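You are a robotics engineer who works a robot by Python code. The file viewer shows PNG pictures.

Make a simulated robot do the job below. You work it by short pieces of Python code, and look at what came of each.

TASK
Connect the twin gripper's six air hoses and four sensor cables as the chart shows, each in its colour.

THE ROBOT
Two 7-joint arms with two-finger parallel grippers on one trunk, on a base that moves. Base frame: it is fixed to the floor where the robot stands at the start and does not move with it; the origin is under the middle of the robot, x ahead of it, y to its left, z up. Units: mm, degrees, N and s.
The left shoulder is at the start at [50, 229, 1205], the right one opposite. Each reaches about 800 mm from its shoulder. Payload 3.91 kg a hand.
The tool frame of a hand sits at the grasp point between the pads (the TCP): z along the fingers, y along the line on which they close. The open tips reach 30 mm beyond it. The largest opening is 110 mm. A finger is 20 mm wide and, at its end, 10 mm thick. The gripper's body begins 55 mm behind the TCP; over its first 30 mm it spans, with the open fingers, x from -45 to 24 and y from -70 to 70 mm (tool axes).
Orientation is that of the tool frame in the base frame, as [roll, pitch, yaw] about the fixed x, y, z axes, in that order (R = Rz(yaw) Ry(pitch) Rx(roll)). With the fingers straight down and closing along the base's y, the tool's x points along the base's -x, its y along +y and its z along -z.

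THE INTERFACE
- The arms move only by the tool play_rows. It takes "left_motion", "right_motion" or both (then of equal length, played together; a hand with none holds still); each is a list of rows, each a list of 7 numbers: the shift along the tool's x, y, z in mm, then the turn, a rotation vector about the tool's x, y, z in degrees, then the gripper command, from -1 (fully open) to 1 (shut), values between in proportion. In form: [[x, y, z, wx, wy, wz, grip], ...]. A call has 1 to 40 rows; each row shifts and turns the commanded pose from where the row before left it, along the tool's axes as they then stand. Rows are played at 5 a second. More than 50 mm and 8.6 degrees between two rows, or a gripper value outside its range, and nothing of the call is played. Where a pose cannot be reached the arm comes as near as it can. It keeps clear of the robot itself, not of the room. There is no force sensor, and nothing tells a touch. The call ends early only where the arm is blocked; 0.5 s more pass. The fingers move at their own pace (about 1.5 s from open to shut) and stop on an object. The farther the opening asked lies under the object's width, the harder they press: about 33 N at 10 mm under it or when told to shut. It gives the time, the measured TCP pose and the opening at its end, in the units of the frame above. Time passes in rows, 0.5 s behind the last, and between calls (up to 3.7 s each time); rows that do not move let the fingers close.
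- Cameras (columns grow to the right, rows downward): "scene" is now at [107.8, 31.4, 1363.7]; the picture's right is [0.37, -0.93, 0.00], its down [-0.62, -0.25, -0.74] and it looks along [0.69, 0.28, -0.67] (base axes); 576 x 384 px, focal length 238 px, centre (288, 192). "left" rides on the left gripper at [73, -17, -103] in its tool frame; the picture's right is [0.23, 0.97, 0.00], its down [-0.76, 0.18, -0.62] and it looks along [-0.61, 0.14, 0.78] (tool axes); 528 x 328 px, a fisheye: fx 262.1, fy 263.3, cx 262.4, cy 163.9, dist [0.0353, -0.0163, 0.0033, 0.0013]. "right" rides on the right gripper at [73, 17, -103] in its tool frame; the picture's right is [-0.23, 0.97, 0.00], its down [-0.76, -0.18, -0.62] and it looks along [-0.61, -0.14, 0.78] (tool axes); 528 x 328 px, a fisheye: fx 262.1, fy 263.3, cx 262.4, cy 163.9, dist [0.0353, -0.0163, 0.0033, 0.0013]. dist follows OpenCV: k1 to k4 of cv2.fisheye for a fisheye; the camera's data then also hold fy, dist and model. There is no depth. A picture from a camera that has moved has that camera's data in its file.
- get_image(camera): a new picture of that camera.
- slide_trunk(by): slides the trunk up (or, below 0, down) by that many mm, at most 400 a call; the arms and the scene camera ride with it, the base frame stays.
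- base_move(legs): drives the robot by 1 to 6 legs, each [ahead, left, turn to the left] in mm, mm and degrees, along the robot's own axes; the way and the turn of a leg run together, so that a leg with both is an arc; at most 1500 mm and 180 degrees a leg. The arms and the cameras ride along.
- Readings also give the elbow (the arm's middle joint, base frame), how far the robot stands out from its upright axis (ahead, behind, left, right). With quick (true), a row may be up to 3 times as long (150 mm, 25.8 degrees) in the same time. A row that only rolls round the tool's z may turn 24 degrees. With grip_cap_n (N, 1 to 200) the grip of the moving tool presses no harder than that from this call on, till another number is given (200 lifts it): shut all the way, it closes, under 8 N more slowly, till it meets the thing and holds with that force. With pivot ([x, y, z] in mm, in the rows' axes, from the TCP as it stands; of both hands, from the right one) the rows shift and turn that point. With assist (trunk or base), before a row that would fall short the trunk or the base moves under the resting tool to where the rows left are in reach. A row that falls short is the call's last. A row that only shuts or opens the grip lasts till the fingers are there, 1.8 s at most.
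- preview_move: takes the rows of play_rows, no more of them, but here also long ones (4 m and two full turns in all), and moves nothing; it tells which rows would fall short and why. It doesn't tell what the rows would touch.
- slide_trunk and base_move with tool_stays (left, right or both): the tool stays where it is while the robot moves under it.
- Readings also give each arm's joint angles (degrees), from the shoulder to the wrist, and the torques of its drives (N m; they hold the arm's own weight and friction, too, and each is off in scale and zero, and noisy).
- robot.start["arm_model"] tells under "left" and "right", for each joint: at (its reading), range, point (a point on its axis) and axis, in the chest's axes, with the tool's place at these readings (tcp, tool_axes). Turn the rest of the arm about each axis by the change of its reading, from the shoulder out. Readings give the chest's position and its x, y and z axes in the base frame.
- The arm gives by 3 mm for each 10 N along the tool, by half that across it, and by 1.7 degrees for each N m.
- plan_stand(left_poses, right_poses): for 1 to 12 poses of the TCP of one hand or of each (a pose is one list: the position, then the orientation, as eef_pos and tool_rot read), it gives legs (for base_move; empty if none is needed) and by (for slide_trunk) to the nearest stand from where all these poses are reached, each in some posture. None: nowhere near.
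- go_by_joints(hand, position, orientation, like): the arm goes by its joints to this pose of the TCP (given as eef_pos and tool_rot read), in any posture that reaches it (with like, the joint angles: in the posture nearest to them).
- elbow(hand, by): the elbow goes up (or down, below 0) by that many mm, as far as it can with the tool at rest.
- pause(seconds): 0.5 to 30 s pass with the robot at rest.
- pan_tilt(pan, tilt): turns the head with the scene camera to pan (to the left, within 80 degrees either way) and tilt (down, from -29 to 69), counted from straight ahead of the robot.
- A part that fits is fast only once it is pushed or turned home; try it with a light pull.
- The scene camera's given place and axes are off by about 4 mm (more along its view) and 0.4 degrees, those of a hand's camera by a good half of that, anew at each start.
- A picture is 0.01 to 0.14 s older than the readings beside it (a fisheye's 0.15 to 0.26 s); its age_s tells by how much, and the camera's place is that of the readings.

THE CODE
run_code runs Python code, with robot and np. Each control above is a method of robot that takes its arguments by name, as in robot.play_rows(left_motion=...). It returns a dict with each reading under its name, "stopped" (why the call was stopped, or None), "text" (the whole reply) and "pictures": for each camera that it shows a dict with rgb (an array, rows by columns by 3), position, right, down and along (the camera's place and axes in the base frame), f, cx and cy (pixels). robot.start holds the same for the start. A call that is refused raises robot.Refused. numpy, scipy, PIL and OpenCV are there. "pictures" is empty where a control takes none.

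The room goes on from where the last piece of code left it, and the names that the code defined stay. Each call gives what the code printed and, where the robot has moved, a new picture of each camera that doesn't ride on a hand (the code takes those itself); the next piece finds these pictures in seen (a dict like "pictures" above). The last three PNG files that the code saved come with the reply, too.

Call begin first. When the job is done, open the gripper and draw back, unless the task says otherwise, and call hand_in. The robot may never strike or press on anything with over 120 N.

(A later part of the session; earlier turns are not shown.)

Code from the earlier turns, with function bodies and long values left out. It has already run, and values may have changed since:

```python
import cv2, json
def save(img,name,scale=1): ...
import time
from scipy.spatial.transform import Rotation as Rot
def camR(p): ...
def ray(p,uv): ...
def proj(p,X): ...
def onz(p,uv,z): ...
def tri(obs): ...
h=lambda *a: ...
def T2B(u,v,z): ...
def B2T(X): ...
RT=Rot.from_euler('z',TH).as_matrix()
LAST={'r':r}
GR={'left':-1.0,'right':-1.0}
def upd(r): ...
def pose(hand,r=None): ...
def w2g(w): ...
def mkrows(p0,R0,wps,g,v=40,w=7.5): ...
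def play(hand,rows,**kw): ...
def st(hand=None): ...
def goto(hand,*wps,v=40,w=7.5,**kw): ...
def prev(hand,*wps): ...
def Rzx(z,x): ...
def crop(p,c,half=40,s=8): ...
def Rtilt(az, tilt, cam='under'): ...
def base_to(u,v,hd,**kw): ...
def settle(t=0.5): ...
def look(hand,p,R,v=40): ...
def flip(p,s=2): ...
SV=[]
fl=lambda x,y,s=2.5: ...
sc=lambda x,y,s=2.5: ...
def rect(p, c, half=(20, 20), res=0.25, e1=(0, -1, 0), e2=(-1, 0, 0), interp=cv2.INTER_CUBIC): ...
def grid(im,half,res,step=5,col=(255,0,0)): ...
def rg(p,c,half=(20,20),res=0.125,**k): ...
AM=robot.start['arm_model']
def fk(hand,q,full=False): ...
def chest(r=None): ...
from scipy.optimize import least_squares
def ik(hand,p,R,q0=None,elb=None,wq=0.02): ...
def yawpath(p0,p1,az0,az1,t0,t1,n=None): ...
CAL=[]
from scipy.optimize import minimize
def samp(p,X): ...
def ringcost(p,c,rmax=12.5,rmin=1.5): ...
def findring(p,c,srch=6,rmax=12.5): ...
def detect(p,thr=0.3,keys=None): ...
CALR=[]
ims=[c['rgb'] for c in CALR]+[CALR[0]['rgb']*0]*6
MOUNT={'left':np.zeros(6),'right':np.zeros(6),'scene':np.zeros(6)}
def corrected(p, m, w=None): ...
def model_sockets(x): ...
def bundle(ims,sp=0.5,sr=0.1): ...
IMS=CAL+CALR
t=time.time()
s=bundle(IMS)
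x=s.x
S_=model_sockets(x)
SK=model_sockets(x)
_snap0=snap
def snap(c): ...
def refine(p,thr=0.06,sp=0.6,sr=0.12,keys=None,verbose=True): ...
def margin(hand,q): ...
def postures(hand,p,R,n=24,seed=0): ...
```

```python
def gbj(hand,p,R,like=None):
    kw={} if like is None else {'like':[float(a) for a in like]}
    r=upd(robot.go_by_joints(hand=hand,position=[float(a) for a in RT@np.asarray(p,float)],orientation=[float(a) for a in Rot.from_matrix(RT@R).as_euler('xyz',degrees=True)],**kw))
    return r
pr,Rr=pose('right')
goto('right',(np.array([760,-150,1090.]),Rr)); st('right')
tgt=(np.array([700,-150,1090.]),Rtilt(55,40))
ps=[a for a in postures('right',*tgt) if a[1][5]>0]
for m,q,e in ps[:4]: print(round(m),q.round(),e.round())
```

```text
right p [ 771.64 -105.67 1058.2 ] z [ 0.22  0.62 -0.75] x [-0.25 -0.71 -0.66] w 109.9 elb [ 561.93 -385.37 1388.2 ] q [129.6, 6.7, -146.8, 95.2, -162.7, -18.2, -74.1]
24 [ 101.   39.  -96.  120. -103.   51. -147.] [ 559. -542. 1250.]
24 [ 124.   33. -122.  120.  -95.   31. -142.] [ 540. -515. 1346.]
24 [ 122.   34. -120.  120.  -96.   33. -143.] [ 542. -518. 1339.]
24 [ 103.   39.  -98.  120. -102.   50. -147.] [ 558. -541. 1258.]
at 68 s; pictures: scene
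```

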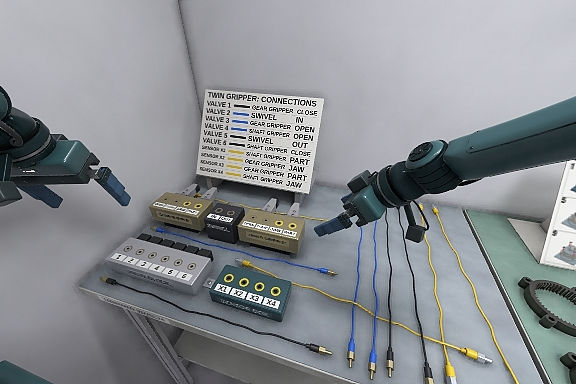

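```python
print(LAST['r']['text'])
KNOWN=set(robot.start.keys())|{"left joints allow a turn about the tool's z of","right joints allow a turn about the tool's z of"}
def upd(r):
    if 'left_eef_pos' in r: LAST['r']=r
    if r.get('stopped'): print('STOPPED:',r['stopped'])
    for ln in r['text'].split('\n'):
        if ln.split(':')[0] not in KNOWN: print('NOTE:',ln)
    return r
r=gbj('right',*tgt,like=[101,39,-96,120,-103,51,-147]); st('right')
```

```text
time_s: 67.7
left_eef_pos: [478.4, 491.9, 1129.0]
left_tool_rot: [179.9, 19.9, -143.3]
left_width: 110.0
left_joint angles: [95.3, 100.8, -73.2, 123.1, -92.2, 94.1, -138.9]
left_joint torques: [4.03, -0.44, 5.59, -1.31, -0.28, -0.4, -0.06]
left_elbow: [143.4, 472.4, 1206.4]
right_eef_pos: [768.6, 125.9, 1058.2]
right_tool_rot: [179.9, 41.1, -92.5]
right_width: 109.9
right_joint angles: [129.6, 6.7, -146.8, 95.2, -162.7, -18.2, -74.1]
right_joint torques: [13.75, 0.67, 3.55, -3.72, 0.22, 0.31, -0.07]
right_elbow: [650.4, -203.1, 1388.2]
right hand out of reach, approached as far as the arm can: row 4 (row 4: joint 3, 5 at its end (1 is at the shoulder); short by 23.0 mm and 1.0 degrees)
right joints allow a turn about the tool's z of: [240.0, -100.0]
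trunk travel left (down, up): [-425.0, 78.0]
robot x, y, heading: [288.8, -50.4, 17.0]
stands out: [580.0, 295.0, 597.0, 316.0]
chest position: [289.1, -48.5, 1204.7]
chest axes: [[0.9573, 0.2891, -0.0001], [-0.2891, 0.9573, -0.0004], [0.0, 0.0004, 1.0]]
head pan, tilt: [16.9, 35.1]
right p [ 700.17 -149.59 1089.  ] z [ 0.36  0.53 -0.77] x [-0.44 -0.63 -0.64] w 109.9 elb [ 561.07 -545.28 1242.9 ] q [98.5, 39.4, -94.0, 120.2, -103.4, 52.5, -147.6]
at 70 s; pictures: scene
```

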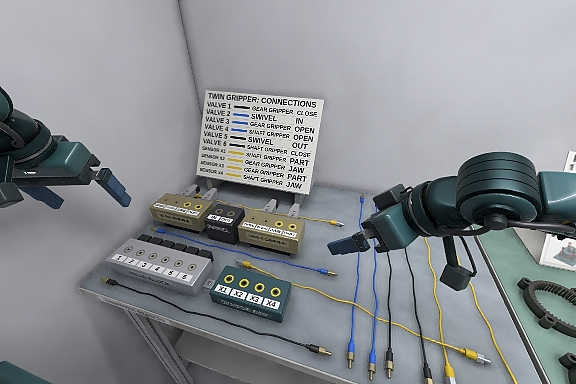

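```python
GR['left']=w2g(15)
wp=(np.array([790,50,1030.]),Rtilt(-30,45))
print(prev('left',wp)['text'])
goto('left',wp); settle(1); st()
A=snap('right'); B=snap('left')
p,R=pose('left')
im=grid(rect(A,p+R@np.array([20,-12,-70]),(130,130),0.25,e1=R[:,2],e2=R[:,0]),(130,130),0.25,10)
save(im,'a.png'); save(A['rgb'][::-1,::-1].copy(),'b.png',2); save(B['rgb'][::-1,::-1].copy(),'c.png',2)
```

```text
every row is in reach
left p [ 790.95   52.66 1033.5 ] z [ 0.61 -0.35 -0.71] x [-0.61  0.35 -0.71] w 15.1 elb [ 489.21  355.68 1179.9 ] q [80.8, 59.5, -85.9, 114.6, -119.7, 48.9, -144.9]
right p [ 701.   -149.95 1089.4 ] z [ 0.37  0.53 -0.77] x [-0.44 -0.63 -0.64] w 109.9 elb [ 562.22 -544.59 1238.4 ] q [99.0, 39.3, -93.8, 120.0, -102.8, 52.7, -147.7]
at 73 s; pictures: scene, a.png, b.png, c.png
```

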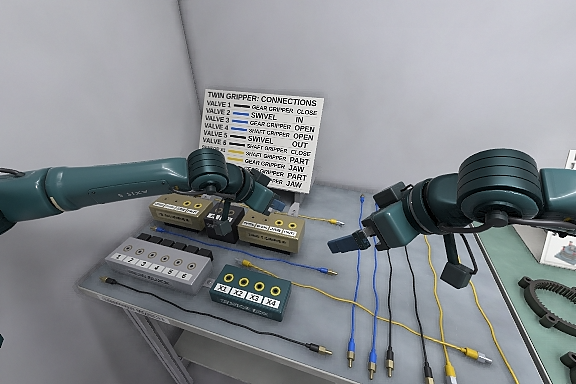

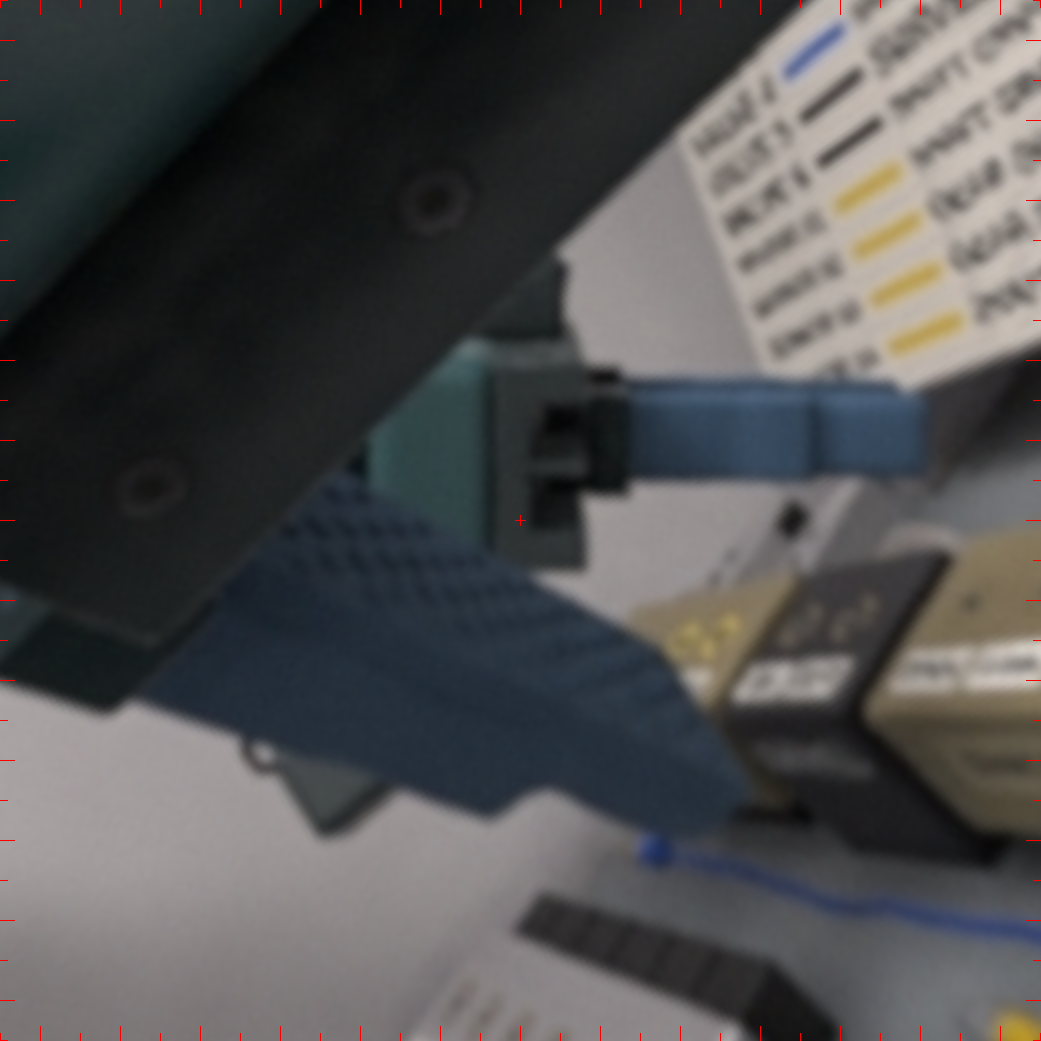

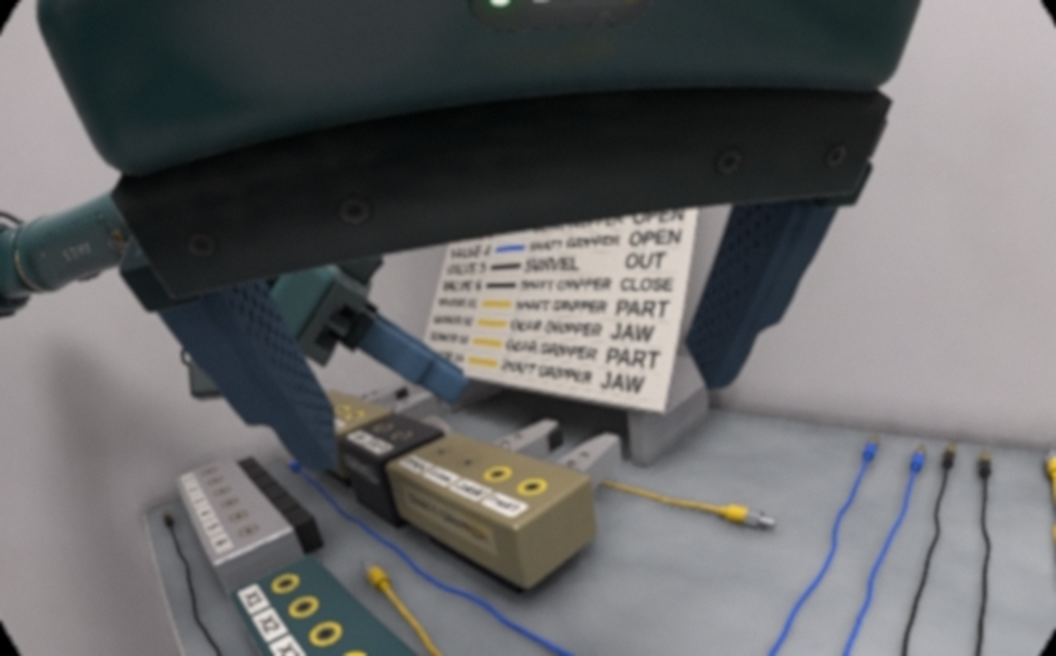

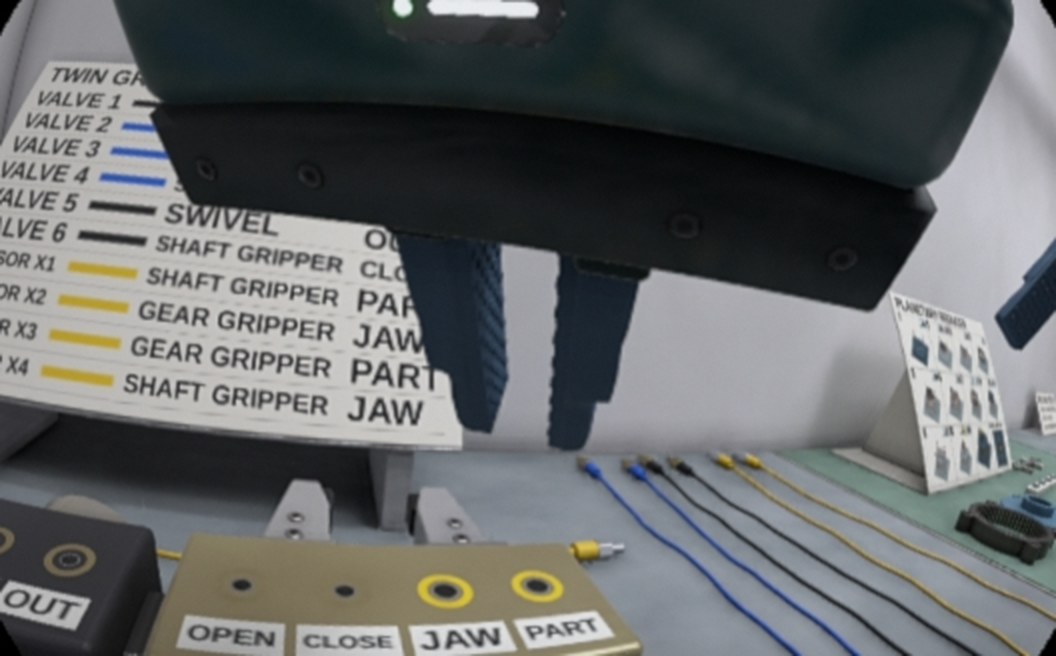

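```python
def gmask(p):
    return None
def ortho(p,u=(540,1120),v=(-520,500),z=856,res=0.75,step=50):
    c=np.array([(u[0]+u[1])/2,(v[0]+v[1])/2,z]); half=((v[1]-v[0])/2,(u[1]-u[0])/2)
    im=rect(p,c,half,res).copy()
    for vv in np.arange(np.ceil(v[0]/step)*step,v[1],step):
        xx=int(round((v[1]-vv)/res)); cv2.line(im,(xx,0),(xx,8),(255,0,0),1); cv2.putText(im,str(int(vv)),(xx-12,20),0,0.35,(255,0,0),1)
        for uu in np.arange(np.ceil(u[0]/step)*step,u[1],step):
            cv2.circle(im,(xx,int(round((u[1]-uu)/res))),1,(255,0,0),-1)
    for uu in np.arange(np.ceil(u[0]/step)*step,u[1],step):
        yy=int(round((u[1]-uu)/res)); cv2.line(im,(0,yy),(8,yy),(255,0,0),1); cv2.putText(im,str(int(uu)),(10,yy+4),0,0.35,(255,0,0),1)
    return im
GR['left']=w2g(40)
goto('right',(np.array([700,-300,1130.]),Rtilt(10,10)))
T1=refine(look('left',(620,340,1000),Rtilt(0,0)))
save(ortho(T1,(540,740),(200,500),res=0.25,step=20),'a.png')
goto('left',(np.array([600,300,1130.]),Rtilt(20,20)))
r=upd(robot.pan_tilt(pan=5,tilt=50)); settle()
S=snap('scene'); save(ortho(S),'b.png')
```

```text
err [ 0.29 -0.69 -0.6 ] [0. 0. 0.]
refine left 8 [-1.06  1.09 -0.54 -0.08 -0.02 -0.03] res 0.12
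at 81 s; pictures: scene, a.png, b.png
```

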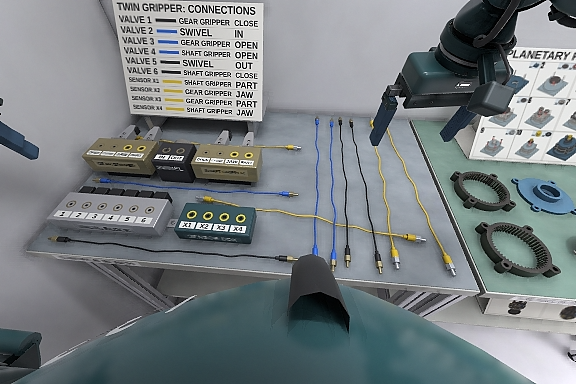

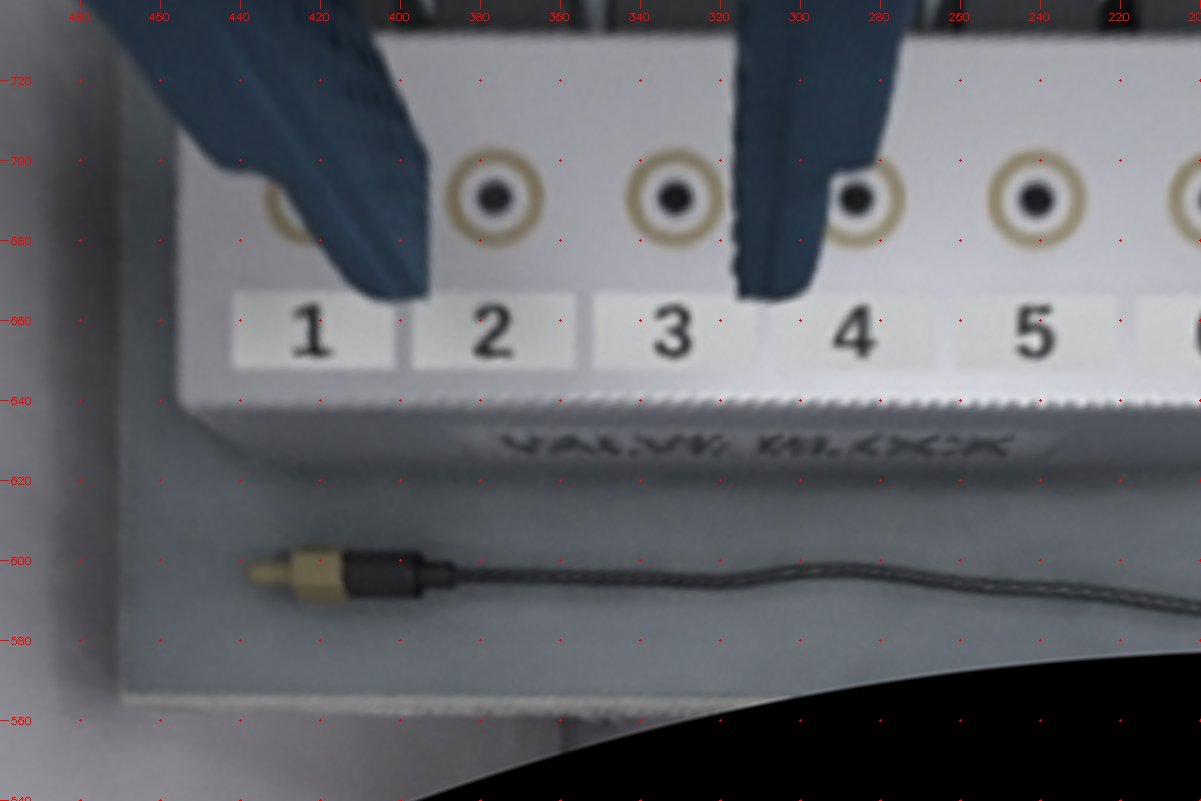

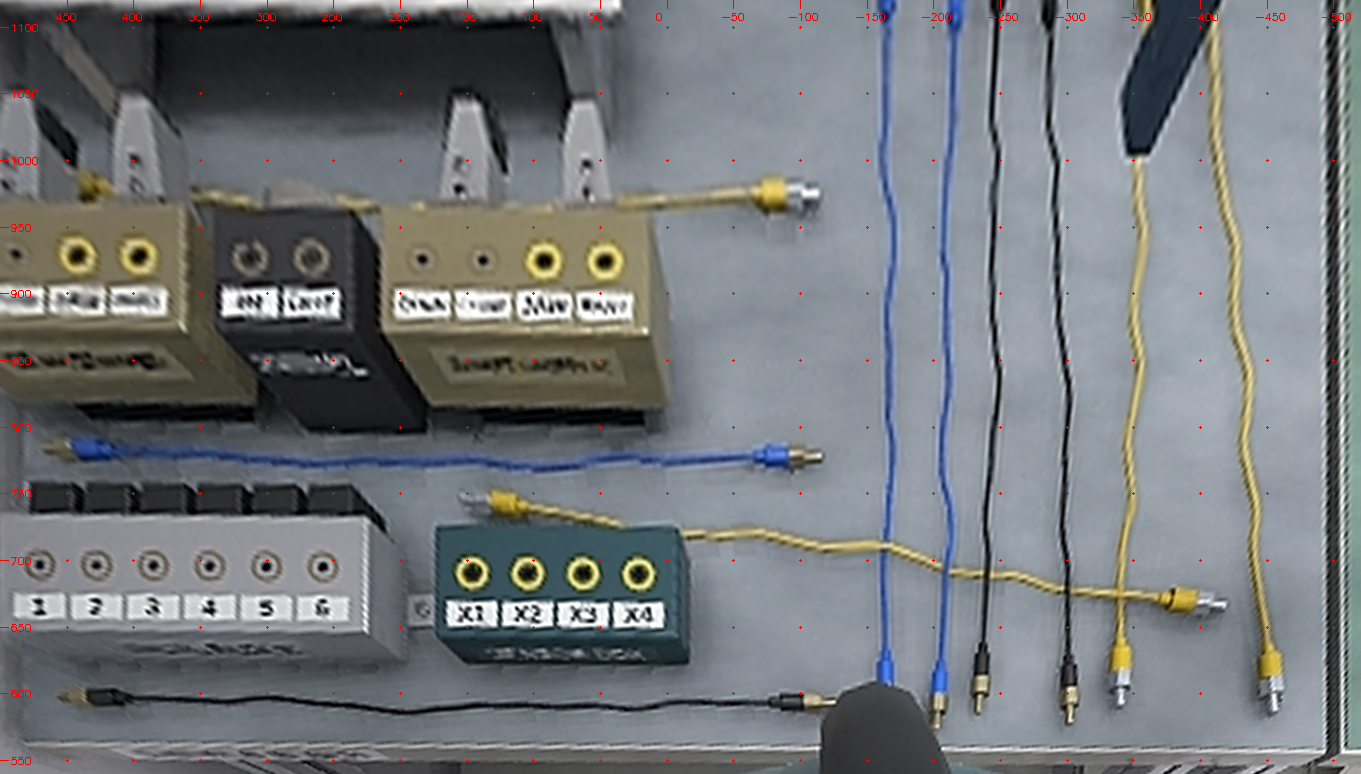

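```python
PM={'air':[(0,12,3.0),(12,24,7.0),(24,42,6.2),(42,51,3.5)],'sen':[(0,12,4.0),(12,24,8.3),(24,42,7.5),(42,51,4.0)]}
def unit(v): v=np.asarray(v,float); return v/np.linalg.norm(v)
def outline(p,tip,a,kind):
    a=unit(a); L=[]
    for s0,s1,r in PM[kind]:
        c=tip-a*(s0+s1)/2; view=unit(c-p['position']); n=unit(np.cross(a,view)); m=np.cross(n,a); m=m if m@view<0 else -m
        for sg in(1,-1): L.append(proj(p,np.array([tip-a*s0+sg*r*n,tip-a*s1+sg*r*n])))
        an=np.linspace(0,np.pi,13)
        for s_ in (s0,s1): L.append(proj(p,tip-a*s_+r*(np.cos(an)[:,None]*n+np.sin(an)[:,None]*m)))
    return L
def zoom(p,cX,half=45,s=6,lines=(),pts=(),up=True,col=(255,0,0),gain=1.0):
    # picture around the 3D point cX, turned so that world-up is up (up=True) or along the given direction
    c=proj(p,np.asarray(cX,float)); ud=np.array([0,0,1.]) if up is True else np.asarray(up,float)
    d=proj(p,np.asarray(cX,float)+ud)-c; d/=np.linalg.norm(d)
    hx,hy=(half,half) if np.isscalar(half) else half
    A=np.array([[-d[1],d[0]],[-d[0],-d[1]]])*s
    M=np.c_[A,np.array([hx*s,hy*s])-A@c]
    im=cv2.warpAffine(p['rgb'],M,(int(2*hx*s),int(2*hy*s)),flags=cv2.INTER_CUBIC)
    if gain!=1: im=(255*(im/255.)**(1/gain)).astype(np.uint8)
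    T=lambda uv:np.round((np.asarray(uv)@M[:,:2].T+M[:,2])*16).astype(np.int32)
    for l in lines: cv2.polylines(im,[T(l)],False,col,1,cv2.LINE_AA,4)
    for q in pts: cv2.circle(im,tuple(int(t) for t in T(q)),32,(0,255,0),-1,cv2.LINE_AA,4)
    return im
def edge_score(p,tip,a,kind,vis=None,parts=None):
    a=unit(a); A=[];B=[];W=[]
    dist=np.linalg.norm(tip-p['position']); e=max(0.7,1.0*dist/p['f'])
    for i,(s0,s1,r) in enumerate(PM[kind]):
        if parts is not None and i not in parts: continue
        c=tip-a*(s0+s1)/2; view=unit(c-p['position']); n=unit(np.cross(a,view)); m=np.cross(n,a); m=m if m@view<0 else -m
        ss=np.linspace(s0+2,s1-2,6)
        for sg in(1,-1):
            X=tip-a*ss[:,None]+sg*r*n; A.append(X+sg*e*n); B.append(X-sg*e*n); W.append(np.full(6,[1,0.5,1.5,0.7][i]))
        an=np.linspace(0.7,np.pi-0.7,6); ring=np.cos(an)[:,None]*n+np.sin(an)[:,None]*m
        if i==2:
            X=tip-a*s0+r*ring; A.append(X+e*a); B.append(X-e*a); W.append(np.full(6,2.5))
    A=np.concatenate(A);B=np.concatenate(B);W=np.concatenate(W)
    if vis is not None: W=W*vis((A+B)/2)
    d=np.linalg.norm(samp(p,A)-samp(p,B),axis=-1)
    return float((np.sqrt(d+4)*W).sum()/30)
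def adir(psi,el=0): return np.array([np.cos(np.radians(psi))*np.cos(np.radians(el)),np.sin(np.radians(psi))*np.cos(np.radians(el)),np.sin(np.radians(el))])
def fit_lying(ps,mid,psi,kind,z,freez=False,srch=5,dpsi=12):
    # mid: (u,v) of the point 24 mm behind the tip
    def unpack(x):
        a=adir(x[2]); return np.array([x[0],x[1],x[3] if freez else z])+24*a,a
    def f(x):
        t,a=unpack(x); return -sum(edge_score(p,t,a,kind) for p in ps)
    rs=np.random.RandomState(0)
    c=[np.r_[mid[0]+rs.uniform(-srch,srch),mid[1]+rs.uniform(-srch,srch),psi+rs.uniform(-dpsi,dpsi),z] for _ in range(250)]
    c.sort(key=f); best=None
    for x0 in c[:4]:
        s=minimize(f,x0,method='Nelder-Mead',options=dict(xatol=.03,fatol=1e-3,initial_simplex=x0+np.r_[np.zeros((1,4)),np.diag([1,1,3,1])]))
        if best is None or s.fun<best.fun: best=s
    t,a=unpack(best.x); return t,a,best.x,-best.fun
ps=[refine(corrected(p,MOUNT[p['cam']]),verbose=False) for p in [SV[0],SV[1],CAL[0],CAL[1],CAL[4],CALR[0]]]
t,a,xx,sc_=fit_lying(ps[:5],(740,119),82,'sen',857,True,3,6); print(t,a,xx)
ims=[zoom(p,t-24*a,35,5,outline(p,t,a,'sen'),up=a) for p in ps[:4]]
p2=[T1,ps[0],ps[1],ps[2]]
t2,a2,xx,sc_=fit_lying(p2[:3],(596.5,414),90,'air',856,True,3,6); print(t2,a2,xx)
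ims2=[zoom(p,t2-24*a2,35,5,outline(p,t2,a2,'air'),up=a2) for p in p2]
save(np.vstack([np.hstack(ims),np.hstack(ims2)]),'a.png')
```

```text
[740.49 143.39 857.76] [0.08 1.   0.  ] [738.58 119.47  85.44 857.76]
[595.91 436.84 855.06] [-0.01  1.    0.  ] [596.17 412.85  90.62 855.06]
at 81 s; pictures: a.png
```

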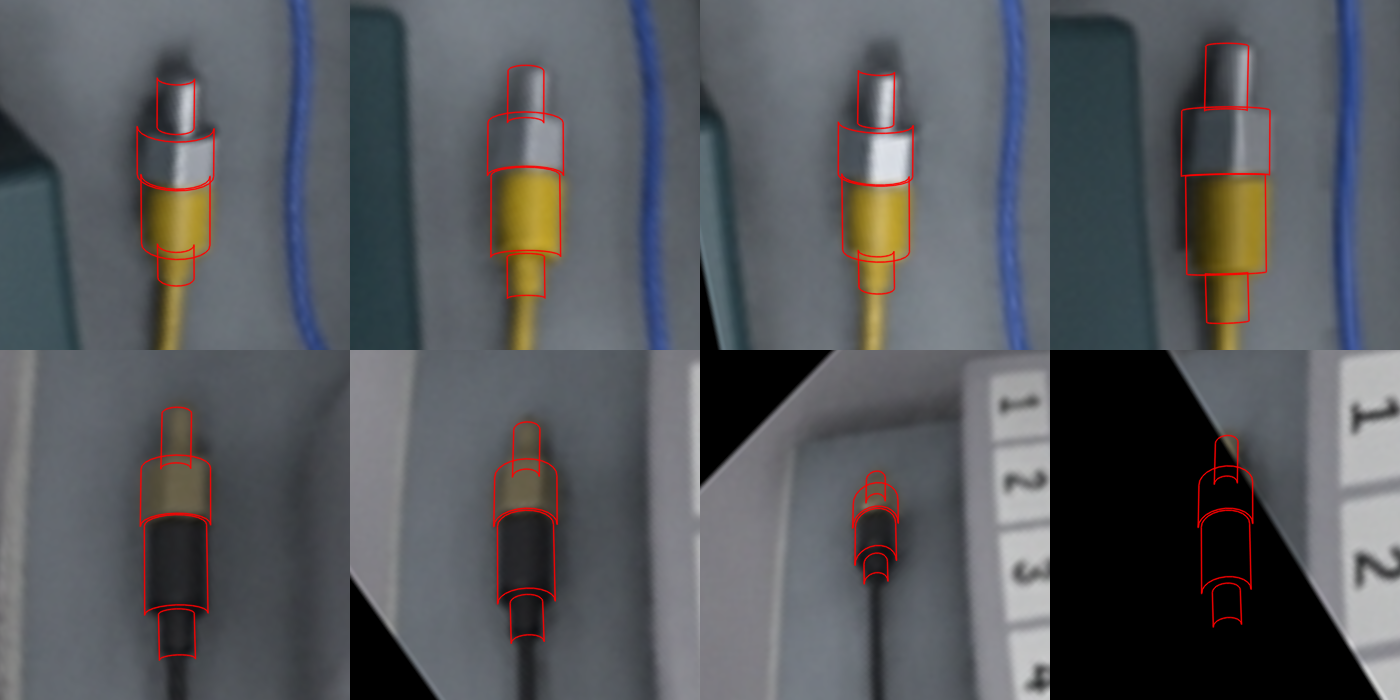

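```python
ZT=850.0; ZA={'air':856.0,'sen':857.7}
def pickpose(tip,a,t=40,s=35,clear=0.8,zt=None):
    psi=np.degrees(np.arctan2(a[1],a[0])); R=Rtilt(psi+180,-t)
    C=np.array(tip,float)-s*unit(a); C[2]=(ZT if zt is None else zt)+clear
    return C-R@np.array([-10,0,31.]),R
def inspose(sock,tipT,aT,az,hgt):
    # tool pose that puts the held plug's tip hgt above the socket, plug upright
    Rn=Rtilt(az,np.degrees(np.arctan2(aT[0],aT[2])))
    ax=np.cross(Rn@aT,[0,0,-1.]); n=np.linalg.norm(ax)
    if n>1e-6: Rn=Rot.from_rotvec(ax/n*np.arcsin(n)).as_matrix()@Rn
    return np.asarray(sock,float)+np.array([0,0,hgt])-Rn@tipT,Rn
def simpath(hand,wps,q0=None,verbose=True):
    p0,R0=pose(hand); q=np.array(q0 if q0 is not None else LAST['r'][hand+'_joint angles'])
    for p,R in wps:
        q,e,pts=ik(hand,p,R,q)
        if verbose: print(np.round(p),'q',q.round(),'err',round(e,1),'elb',pts[3].round(),'wr',pts[5].round())
    return q
tip0=np.array([594,-125,856.]); a0=adir(-90)
pp,RR=pickpose(tip0,a0)
wps=yawpath(pose('left')[0],pp+[0,0,150],20,90,20,-40)+[(pp+[0,0,60],RR)]
simpath('left',wps+[(pp,RR)]); print(prev('left',*wps,(pp,RR))['text'])
```

```text
[ 597.  174. 1096.] q [ 91.  76. -73. 127. -78. 104. -84.] err 0.0 elb [ 407.  393. 1209.] wr [ 597.  174. 1286.]
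[ 596.   48. 1063.] q [ 85.  63. -76. 126. -71.  86. -49.] err 0.0 elb [ 472.  364. 1193.] wr [ 621.  108. 1242.]
[ 594.  -78. 1031.] q [ 73.  53. -77. 132. -88.  57. -15.] err 0.0 elb [ 510.  331. 1146.] wr [ 594.   44. 1177.]
[594. -78. 941.] q [  63.   52.  -84.  127. -100.   49.  -20.] err 0.0 elb [ 498.  329. 1108.] wr [ 594.   44. 1087.]
[594. -78. 881.] q [  56.   50.  -88.  121. -105.   43.  -24.] err 0.0 elb [ 493.  322. 1083.] wr [ 594.   44. 1027.]
every row is in reach
at 81 s; pictures: scene
```

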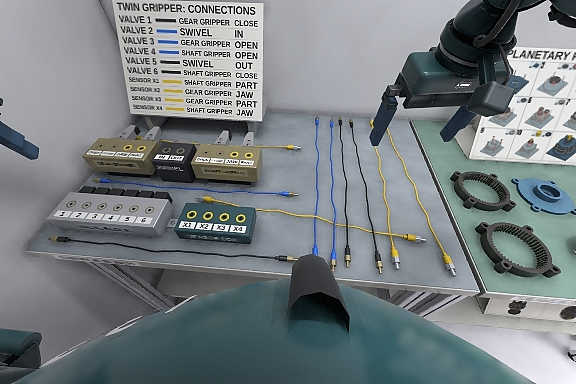

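```python
GR['left']=w2g(30)
goto('left',*wps); settle()
def perr(hand,p,R):
    pp_,RR_=pose(hand); return np.asarray(p)-pp_,np.degrees(Rot.from_matrix(R@RR_.T).as_rotvec())
for i in range(4):
    print(perr('left',*wps[-1]))
    goto('left',wps[-1])
print(perr('left',*wps[-1]))
A=snap('left')
t,a,xx,sc_=fit_lying([A],(594,-101),-90,'air',856); print(t,a,xx,sc_)
save(A['rgb'],'a.png',2); save(zoom(A,t-24*a,50,6,outline(A,t,a,'air'),up=a),'b.png')
```

```text
(array([ 0.83, -0.71, -1.82]), array([ 0.  ,  0.31, -0.06]))
(array([-0.98,  0.89,  0.68]), array([ 0.1 , -0.38,  0.02]))
(array([-0.62,  0.05,  0.58]), array([0.2 , 0.31, 0.04]))
(array([ 1.98, -0.02, -0.12]), array([-0.3 , -0.31,  0.06]))
(array([-1.48,  0.63, -0.62]), array([0.1 , 0.23, 0.01]))
[ 593.09 -124.55  856.  ] [-0.06 -1.    0.  ] [ 594.53 -100.59  -93.44  856.69] 13.183879504203796
at 87 s; pictures: scene, a.png, b.png
```

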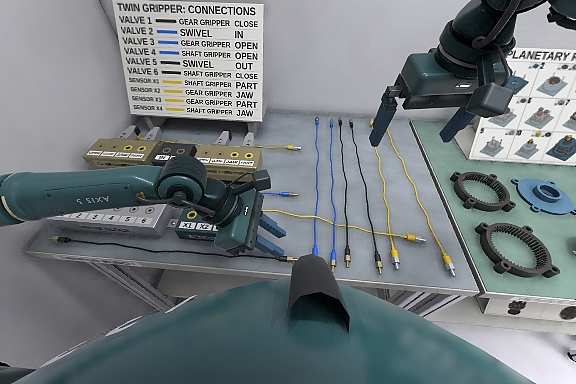

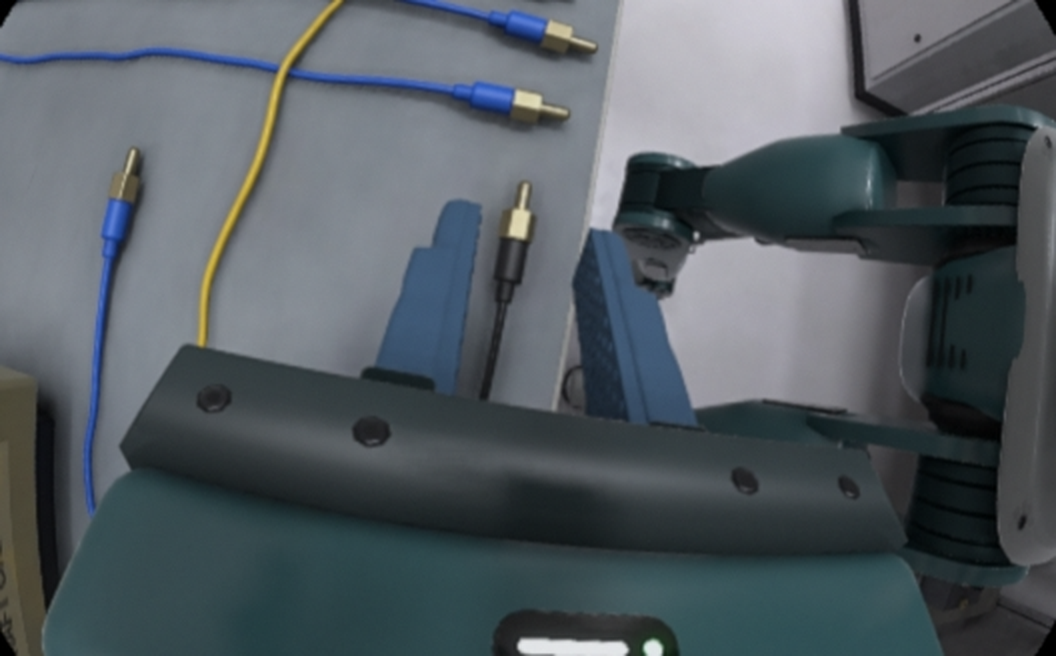

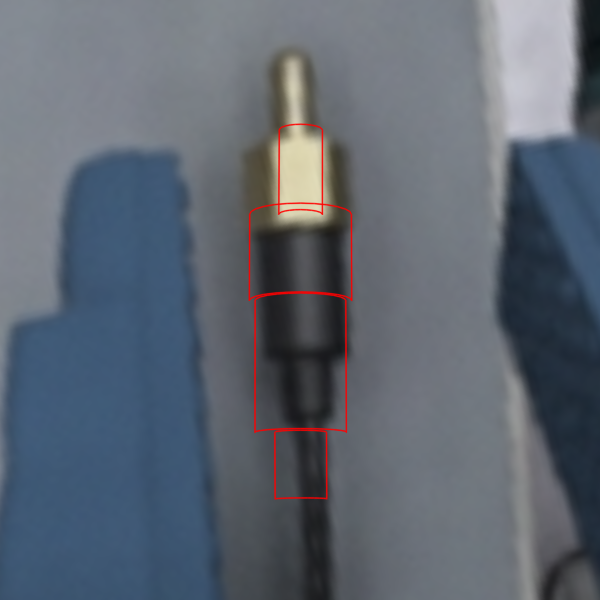

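```python
PM['air']=[(0,12,3.0),(12,24,6.7),(24,42,6.0),(42,51,3.4)]
t,a,xx,sc_=fit_lying([A],(595,-111),-90,'air',856); print(t,a,xx,sc_)
def shift(p0,p1,c,hw=30):
    c=np.round(c).astype(int); g=lambda p:cv2.cvtColor(p['rgb'],cv2.COLOR_RGB2GRAY).astype(np.float32)[c[1]-hw:c[1]+hw,c[0]-hw:c[0]+hw]
    M=np.eye(2,3,dtype=np.float32); _,M=cv2.findTransformECC(g(p0),g(p1),M,cv2.MOTION_TRANSLATION); return M[:,2]
Xb=onz(A,(262,52),856); c=proj(A,Xb)
print('start',pose('left')[0])
for i in range(6):
    if i<4: play('left',[[0,0,0,0,0,0,GR['left']]])
    else: settle()
    B=snap('left'); print(i,pose('left')[0],LAST['r']['left_tool_rot'],'pred',proj(B,Xb)-c,'seen',shift(A,B,c),chest()[0])
for i in range(6):
    play('left',[[0,[1,1,1,-1,-1,-1][i],0,0,0,0,GR['left']]])
    B=snap('left'); print(i,pose('left')[0],LAST['r']['left_tool_rot'],'pred',proj(B,Xb)-c,'seen',shift(A,B,c),chest()[0])
```

```text
[ 595.71 -134.07  856.  ] [ 0.04 -1.    0.  ] [ 594.82 -110.08  -87.87  856.51] 18.037835419972733
start [595.48 -78.36 941.6 ]
0 [595.39 -78.33 941.7 ] [-179.7, -40.1, -73.1] pred [0.05 0.08] seen [1.31 1.32] [ 262.18 -129.62 1201.8 ]
1 [595.29 -78.3  941.6 ] [-179.7, -40.1, -73.1] pred [-0.1 -0. ] seen [1.25 1.34] [ 262.18 -129.62 1201.8 ]
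2 [595.29 -78.3  941.6 ] [-179.7, -40.1, -73.1] pred [-0.1  -0.07] seen [1.13 1.22] [ 262.18 -129.62 1201.8 ]
3 [595.29 -78.3  941.6 ] [-179.7, -40.1, -73.1] pred [-0.1  -0.03] seen [1.19 1.24] [ 262.18 -129.62 1201.8 ]
4 [595.29 -78.3  941.7 ] [-179.7, -40.1, -73.1] pred [-0.1  0. ] seen [1.23 1.28] [ 262.18 -129.62 1201.8 ]
5 [595.29 -78.3  941.7 ] [-179.7, -40.1, -73.1] pred [-0.11 -0.  ] seen [1.19 1.3 ] [ 262.18 -129.62 1201.8 ]
0 [595.26 -78.4  941.7 ] [-179.7, -40.1, -73.1] pred [-0.11 -0.  ] seen [1.17 1.33] [ 262.18 -129.62 1201.8 ]
1 [595.51 -78.26 942.1 ] [-179.7, -40.1, -73.1] pred [ 0.03 -0.54] seen [1.16 1.34] [ 262.18 -129.62 1201.8 ]
2 [592.59 -77.57 939.9 ] [-179.7, -40.1, -73.1] pred [-1.56 -1.62] seen [-1.17  1.15] [ 262.18 -129.62 1201.7 ]
3 [595.   -76.54 939.8 ] [-179.7, -40.1, -73.1] pred [-0.5  -2.66] seen [-1.25  0.38] [ 262.18 -129.62 1201.8 ]
4 [595.09 -76.57 940.  ] [-179.7, -40.1, -73.1] pred [-0.54 -2.47] seen [0.16 0.55] [ 262.18 -129.62 1201.8 ]
5 [595.7  -76.96 939.2 ] [-179.7, -40.1, -73.1] pred [ 1.54 -1.81] seen [0.04 0.67] [ 262.18 -129.62 1201.8 ]
at 92 s; pictures: scene
```

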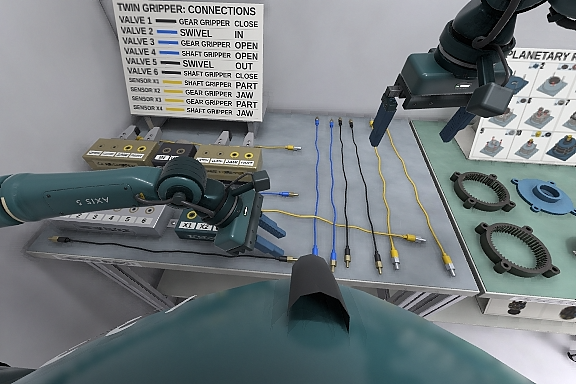

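```python
CMD={hd:list(pose(hd)) for hd in ['left','right']}
CMD['left'][0]=np.array([595.6,-77.5,940.6])
def resync(hand=None):
    for hd in ([hand] if hand else ['left','right']): CMD[hd]=list(pose(hd))
def short(r): return bool(r.get('stopped')) or any(ln.split(':')[0] not in KNOWN for ln in r['text'].split('\n'))
def goto(hand,*wps,v=40,w=7.5,k=0.2,hold=0,**kw):
    p0,R0=CMD[hand]
    wps=[(np.asarray(p,float),R) for p,R in wps]
    rows=mkrows(p0,R0,wps,GR[hand],v,w)+[[0,0,0,0,0,0,GR[hand]]]*hold
    for i in range(0,len(rows),40):
        r=upd(robot.play_rows(**{hand+'_motion':rows[i:i+40]},**kw))
        if short(r): resync(hand); print('!! short'); return False
    Rl=R0
    for p,R in wps: Rl=R if R is not None else Rl
    p1=wps[-1][0]; pm,Rm=pose(hand)
    e=pm-p1; er=Rot.from_matrix(Rm@Rl.T).as_rotvec()
    LAST['e']=(e,np.degrees(er))
    CMD[hand]=[p1+k*e,Rot.from_rotvec(k*er).as_matrix()@Rl]
    return True
def rel(hand,d,v=20,**kw):
    p,R=CMD[hand]; return goto(hand,(p+np.asarray(d,float),R),v=v,k=0,**kw)
def grip(hand,w,**kw):
    GR[hand]=w2g(w); r=upd(robot.play_rows(**{hand+'_motion':[[0,0,0,0,0,0,GR[hand]]]},**kw)); return r[hand+'_width']
_gbj=gbj
def gbj(hand,p,R,like=None):
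    r=_gbj(hand,p,R,like); resync(hand); return r
def look(hand,p,R,v=40):
    goto(hand,(np.array(p,float),R),v=v); settle(); return snap(hand)
def tq(hand): return np.array(LAST['r'][hand+'_joint torques'])
B=snap('left')
t,a,xx,sc_=fit_lying([B],(595,-110),-88,'air',856,srch=3); print(t,a,xx,sc_)
pp,RR=pickpose(t,a)
GR['left']=w2g(26)
C=look('left',pp+[0,0,12],RR,v=20); print(LAST['e'])
t2,a2,xx,sc_=fit_lying([C],xx[:2],xx[2],'air',856,srch=3); print(t2,a2,xx,sc_)
t3,a3,xx,sc_=fit_lying([B,C],xx[:2],xx[2],'air',856,True,srch=2); print(t3,a3,xx,sc_)
save(zoom(C,t2-24*a2,60,6,outline(C,t2,a2,'air'),up=a2),'a.png')
```

```text
[ 596.63 -132.04  856.  ] [ 0.04 -1.    0.  ] [ 595.74 -108.05  -87.88  856.27] 17.88305115381877
(array([ 1.13,  0.32, -0.98]), array([ 0.2 , -0.07, -0.16]))
[ 594.28 -132.02  856.  ] [ 0.04 -1.    0.  ] [ 593.29 -108.04  -87.64  858.01] 18.34311862150828
[ 592.32 -134.39  844.62] [-0.04 -1.    0.  ] [ 593.21 -110.41  -92.13  844.62] 32.81044296503067
at 94 s; pictures: scene, a.png
```

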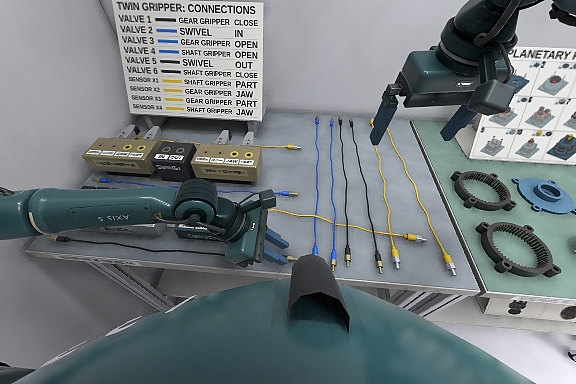

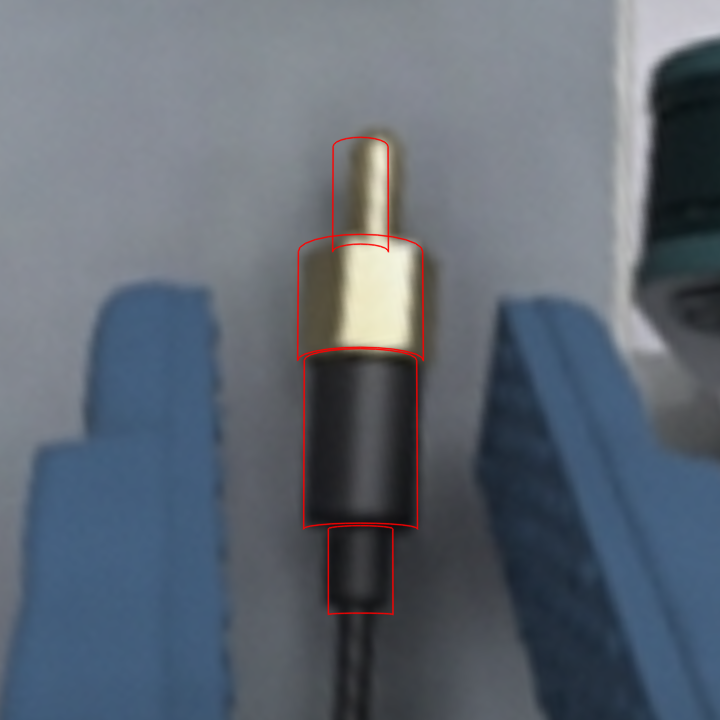

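```python
print(tq('left'))
rel('left',[0,0,-12.5],v=7); settle(); print(LAST['e'],tq('left'))
D0=snap('left')
print('width',grip('left',0)); settle(); print(LAST['r']['left_width'])
D1=snap('left'); pg,Rg=CMD['left']
rel('left',[0,15,40],v=15); settle(); print(LAST['r']['left_width'])
D2=snap('left')
def T2W(p,X): 
    # tool point -> table frame, by the camera's own pose in this picture
    Rc=camR(p); return p['position']+Rc@(CT[p['cam']][1].T@(np.asarray(X,float)-CT[p['cam']][0]).T).T.T if np.ndim(X)==1 else None
CT={}
for cam,L in [('left',CAL+SV),('right',CALR)]:
    os_=[];Rs=[]
    for p in L:
        q=corrected(p,MOUNT[cam]); os_.append(p['tR'].T@(q['position']-p['tp'])); Rs.append(p['tR'].T@camR(q))
    CT[cam]=(np.mean(os_,0),Rot.from_matrix(np.array(Rs)).mean().as_matrix()); print(cam,CT[cam][0],np.std(os_,0))
def toolcam(p):
    q=dict(p); o,R=CT[p['cam']]; q['position']=o; q['right'],q['down'],q['along']=R.T; return q
def toolpose(p):
    o,R=CT[p['cam']]; Rt=camR(p)@R.T; return p['position']-Rt@o,Rt
def nominal(kind,t=40,s=35):
    a=np.array([np.cos(np.radians(t)),0,np.sin(np.radians(t))]); up=np.array([np.sin(np.radians(t)),0,-np.cos(np.radians(t))])
    return np.array([-10,0,31.])+s*a+up*(ZA[kind]-ZT),a
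tT,aT=nominal('air'); print(tT,aT)
save(np.hstack([zoom(toolcam(d),tT-24*aT,(40,55),5,outline(toolcam(d),tT,aT,'air'),up=aT) for d in (D0,D1,D2)]),'a.png')
```

```text
[ 9.36  2.71  5.29  2.74  0.03 -0.79 -0.05]
(array([0.9 , 1.93, 0.32]), array([ 0.06, -0.14, -0.06])) [ 9.28  2.62  5.21  2.82  0.03 -0.78 -0.04]
width 10.9
10.9
10.9
left [  72.76  -16.94 -104.56] [0.7  0.7  0.51]
right [  75.11   15.13 -103.25] [0.66 0.58 0.66]
[20.67  0.   48.9 ] [0.77 0.   0.64]
at 98 s; pictures: scene, a.png
```

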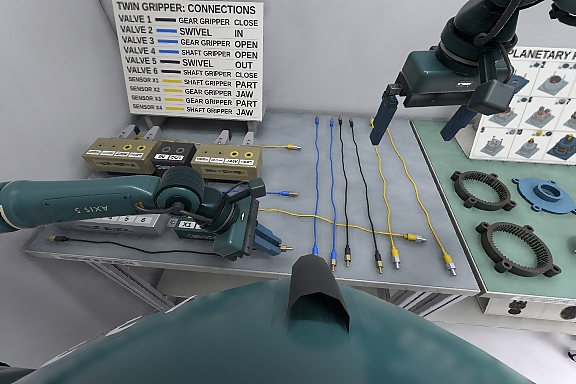

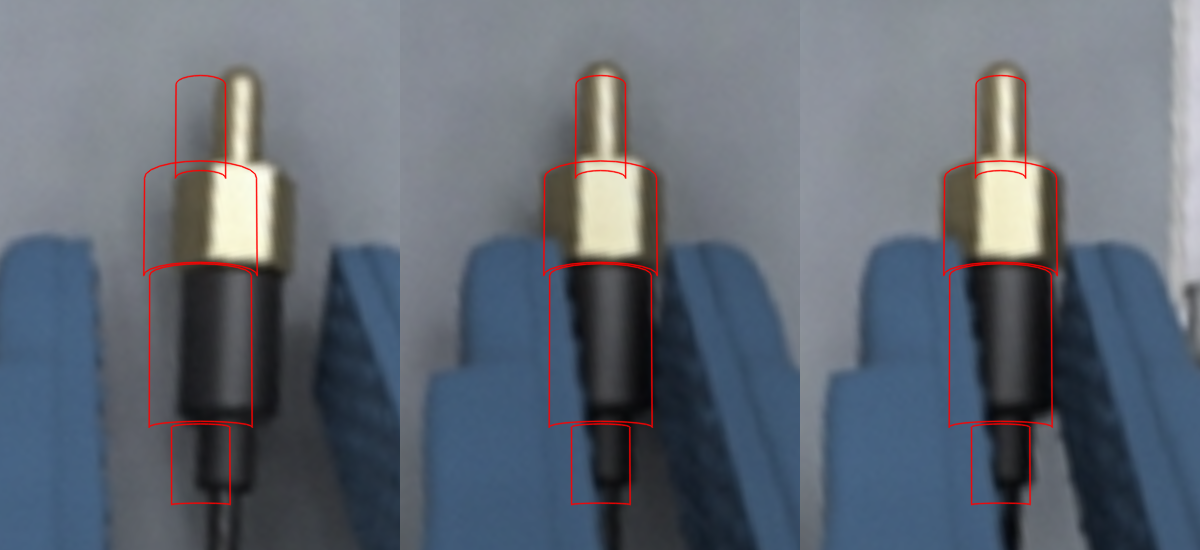

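```python
PM['air']=[(-1,12,3.0),(12,24,6.8),(24,41.3,6.0),(41.3,49.5,3.3)]
p0=CMD['left'][0]
wps=[(p0+[10,50,70],Rtilt(90,-30))]+yawpath(p0+[10,50,70],(720,150,1060),90,25,-30,50,4)
simpath('left',wps); print(prev('left',*wps)['text'])
goto('left',*wps,v=25,w=6); settle(1); st('left')
A=snap('left'); save(A['rgb'][::-1,::-1].copy(),'a.png',2)
S=snap('scene'); save(S['rgb'][100:300,0:320],'b.png',4)
```

```text
[605. -20. 990.] q [ 72.  59. -80. 130. -90.  64. -22.] err 0.0 elb [ 485.  351. 1148.] wr [ 605.   75. 1155.]
[ 634.   23. 1008.] q [ 82.  52. -82. 122. -87.  86. -37.] err 0.0 elb [ 520.  328. 1175.] wr [ 643.   54. 1195.]
[ 663.   65. 1025.] q [ 90.  49. -87. 121. -97.  99. -51.] err 0.0 elb [ 533.  316. 1200.] wr [ 645.   37. 1212.]
[ 691.  108. 1043.] q [  95.   52.  -94.  126. -115.  101.  -67.] err 0.0 elb [ 520.  328. 1216.] wr [ 620.   45. 1207.]
[ 720.  150. 1060.] q [  96.   63. -101.  134. -141.   91.  -82.] err 0.0 elb [ 472.  364. 1212.] wr [ 588.   89. 1182.]
every row is in reach
left p [ 718.84  149.86 1061.1 ] z [ 0.69  0.33 -0.64] x [-0.58 -0.27 -0.77] w 10.5 elb [ 472.01  363.37 1211.4 ] q [96.0, 63.0, -100.5, 134.1, -141.4, 91.4, -81.8]
at 104 s; pictures: scene, a.png, b.png
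```

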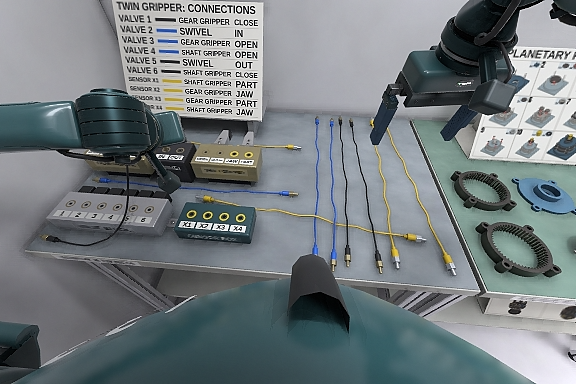

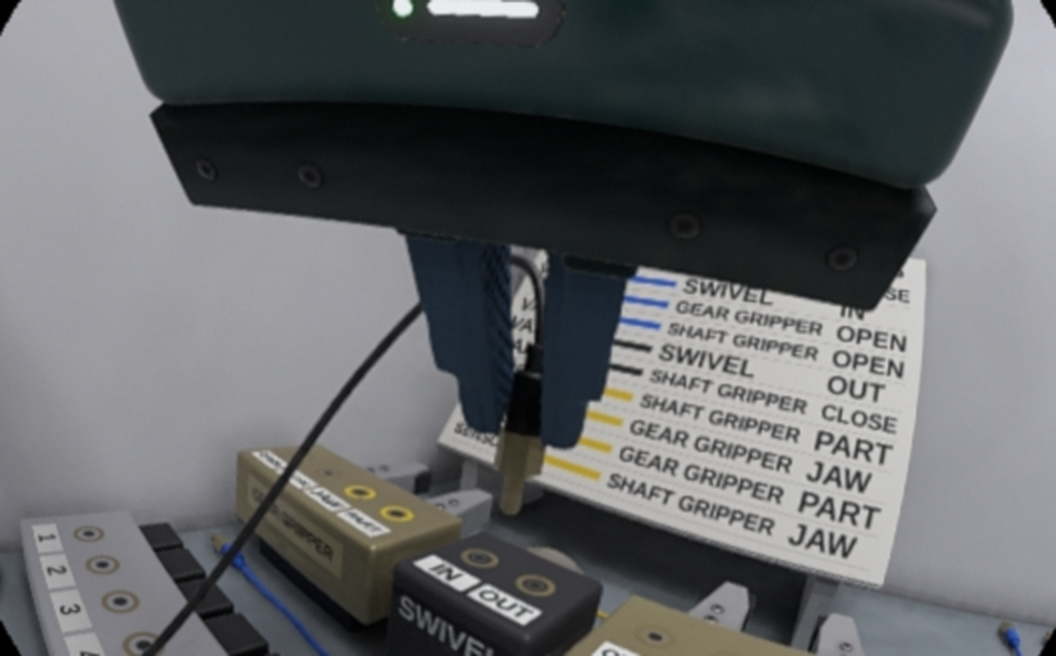

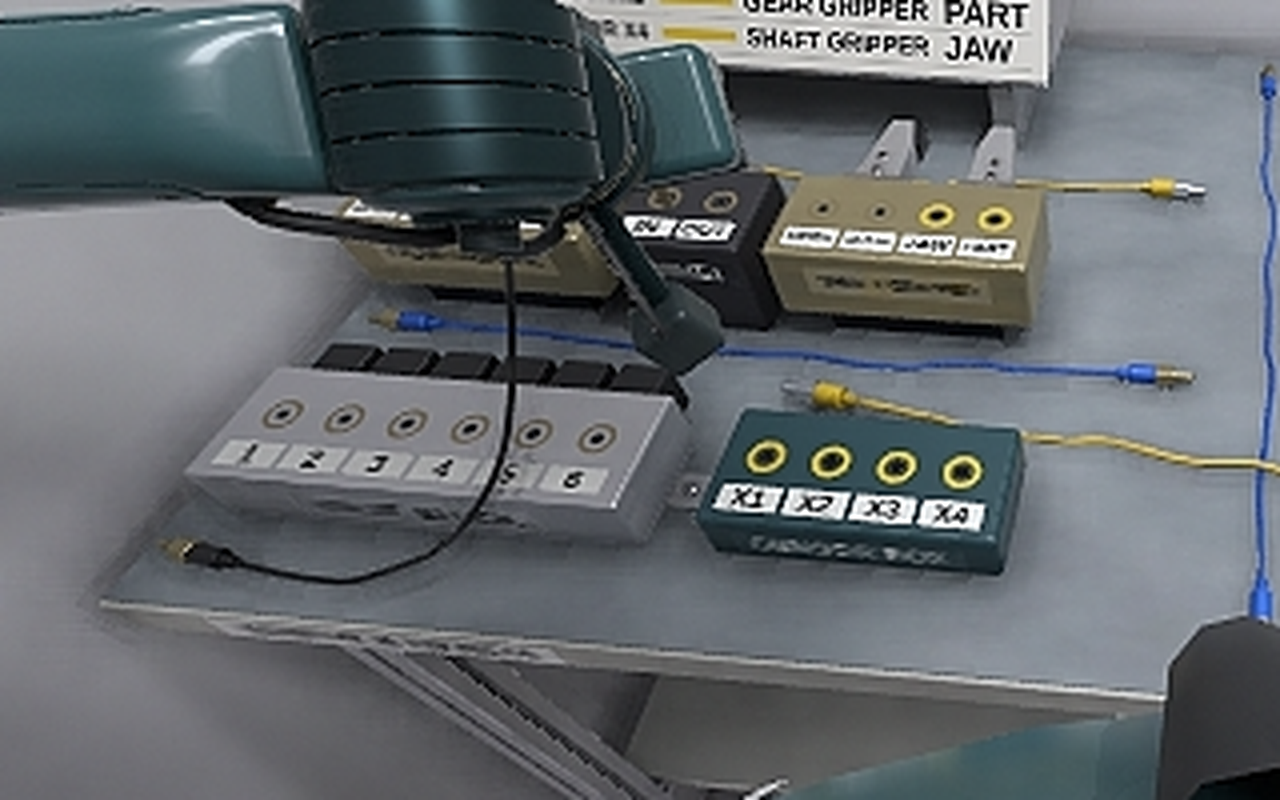

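```python
wp=(np.array([750,-20,1070.]),Rtilt(65,45))
simpath('right',[wp]); print(prev('right',wp)['text'])
resync('right'); goto('right',wp); settle(1); st('right')
A=refine(snap('left')); B=refine(snap('right'))
p,R=toolpose(A); print(p-CMD['left'][0])
tw=p+R@tT; aw=R@aT; print(tw,aw)
save(np.hstack([zoom(A,tw-24*aw,(45,55),6,outline(A,tw,aw,'air'),gain=1.5),zoom(B,tw-24*aw,(27,33),10,outline(B,tw,aw,'air'),gain=1.5)]),'a.png')
save(B['rgb'][::-1,::-1].copy(),'b.png',2)
```

```text
[ 750.  -20. 1070.] q [  94.   17.  -94.   95. -100.   44. -161.] err 0.0 elb [ 613. -431. 1218.] wr [ 693. -142. 1204.]
every row is in reach
right p [ 750.8   -20.37 1068.2 ] z [ 0.3   0.64 -0.71] x [-0.3  -0.64 -0.71] w 109.9 elb [ 615.15 -431.03 1215.6 ] q [91.8, 16.6, -92.5, 95.4, -102.2, 44.6, -160.6]
refine left 4 [ 0.74  0.19 -0.73 -0.1  -0.1  -0.01] res 0.13
refine right 3 [ 0.06 -0.11  0.26  0.   -0.03  0.04] res 0.09
[ 0.12 -0.03  0.12]
[ 741.95  160.4  1013.23] [ 0.  0. -1.]
at 107 s; pictures: scene, a.png, b.png
```

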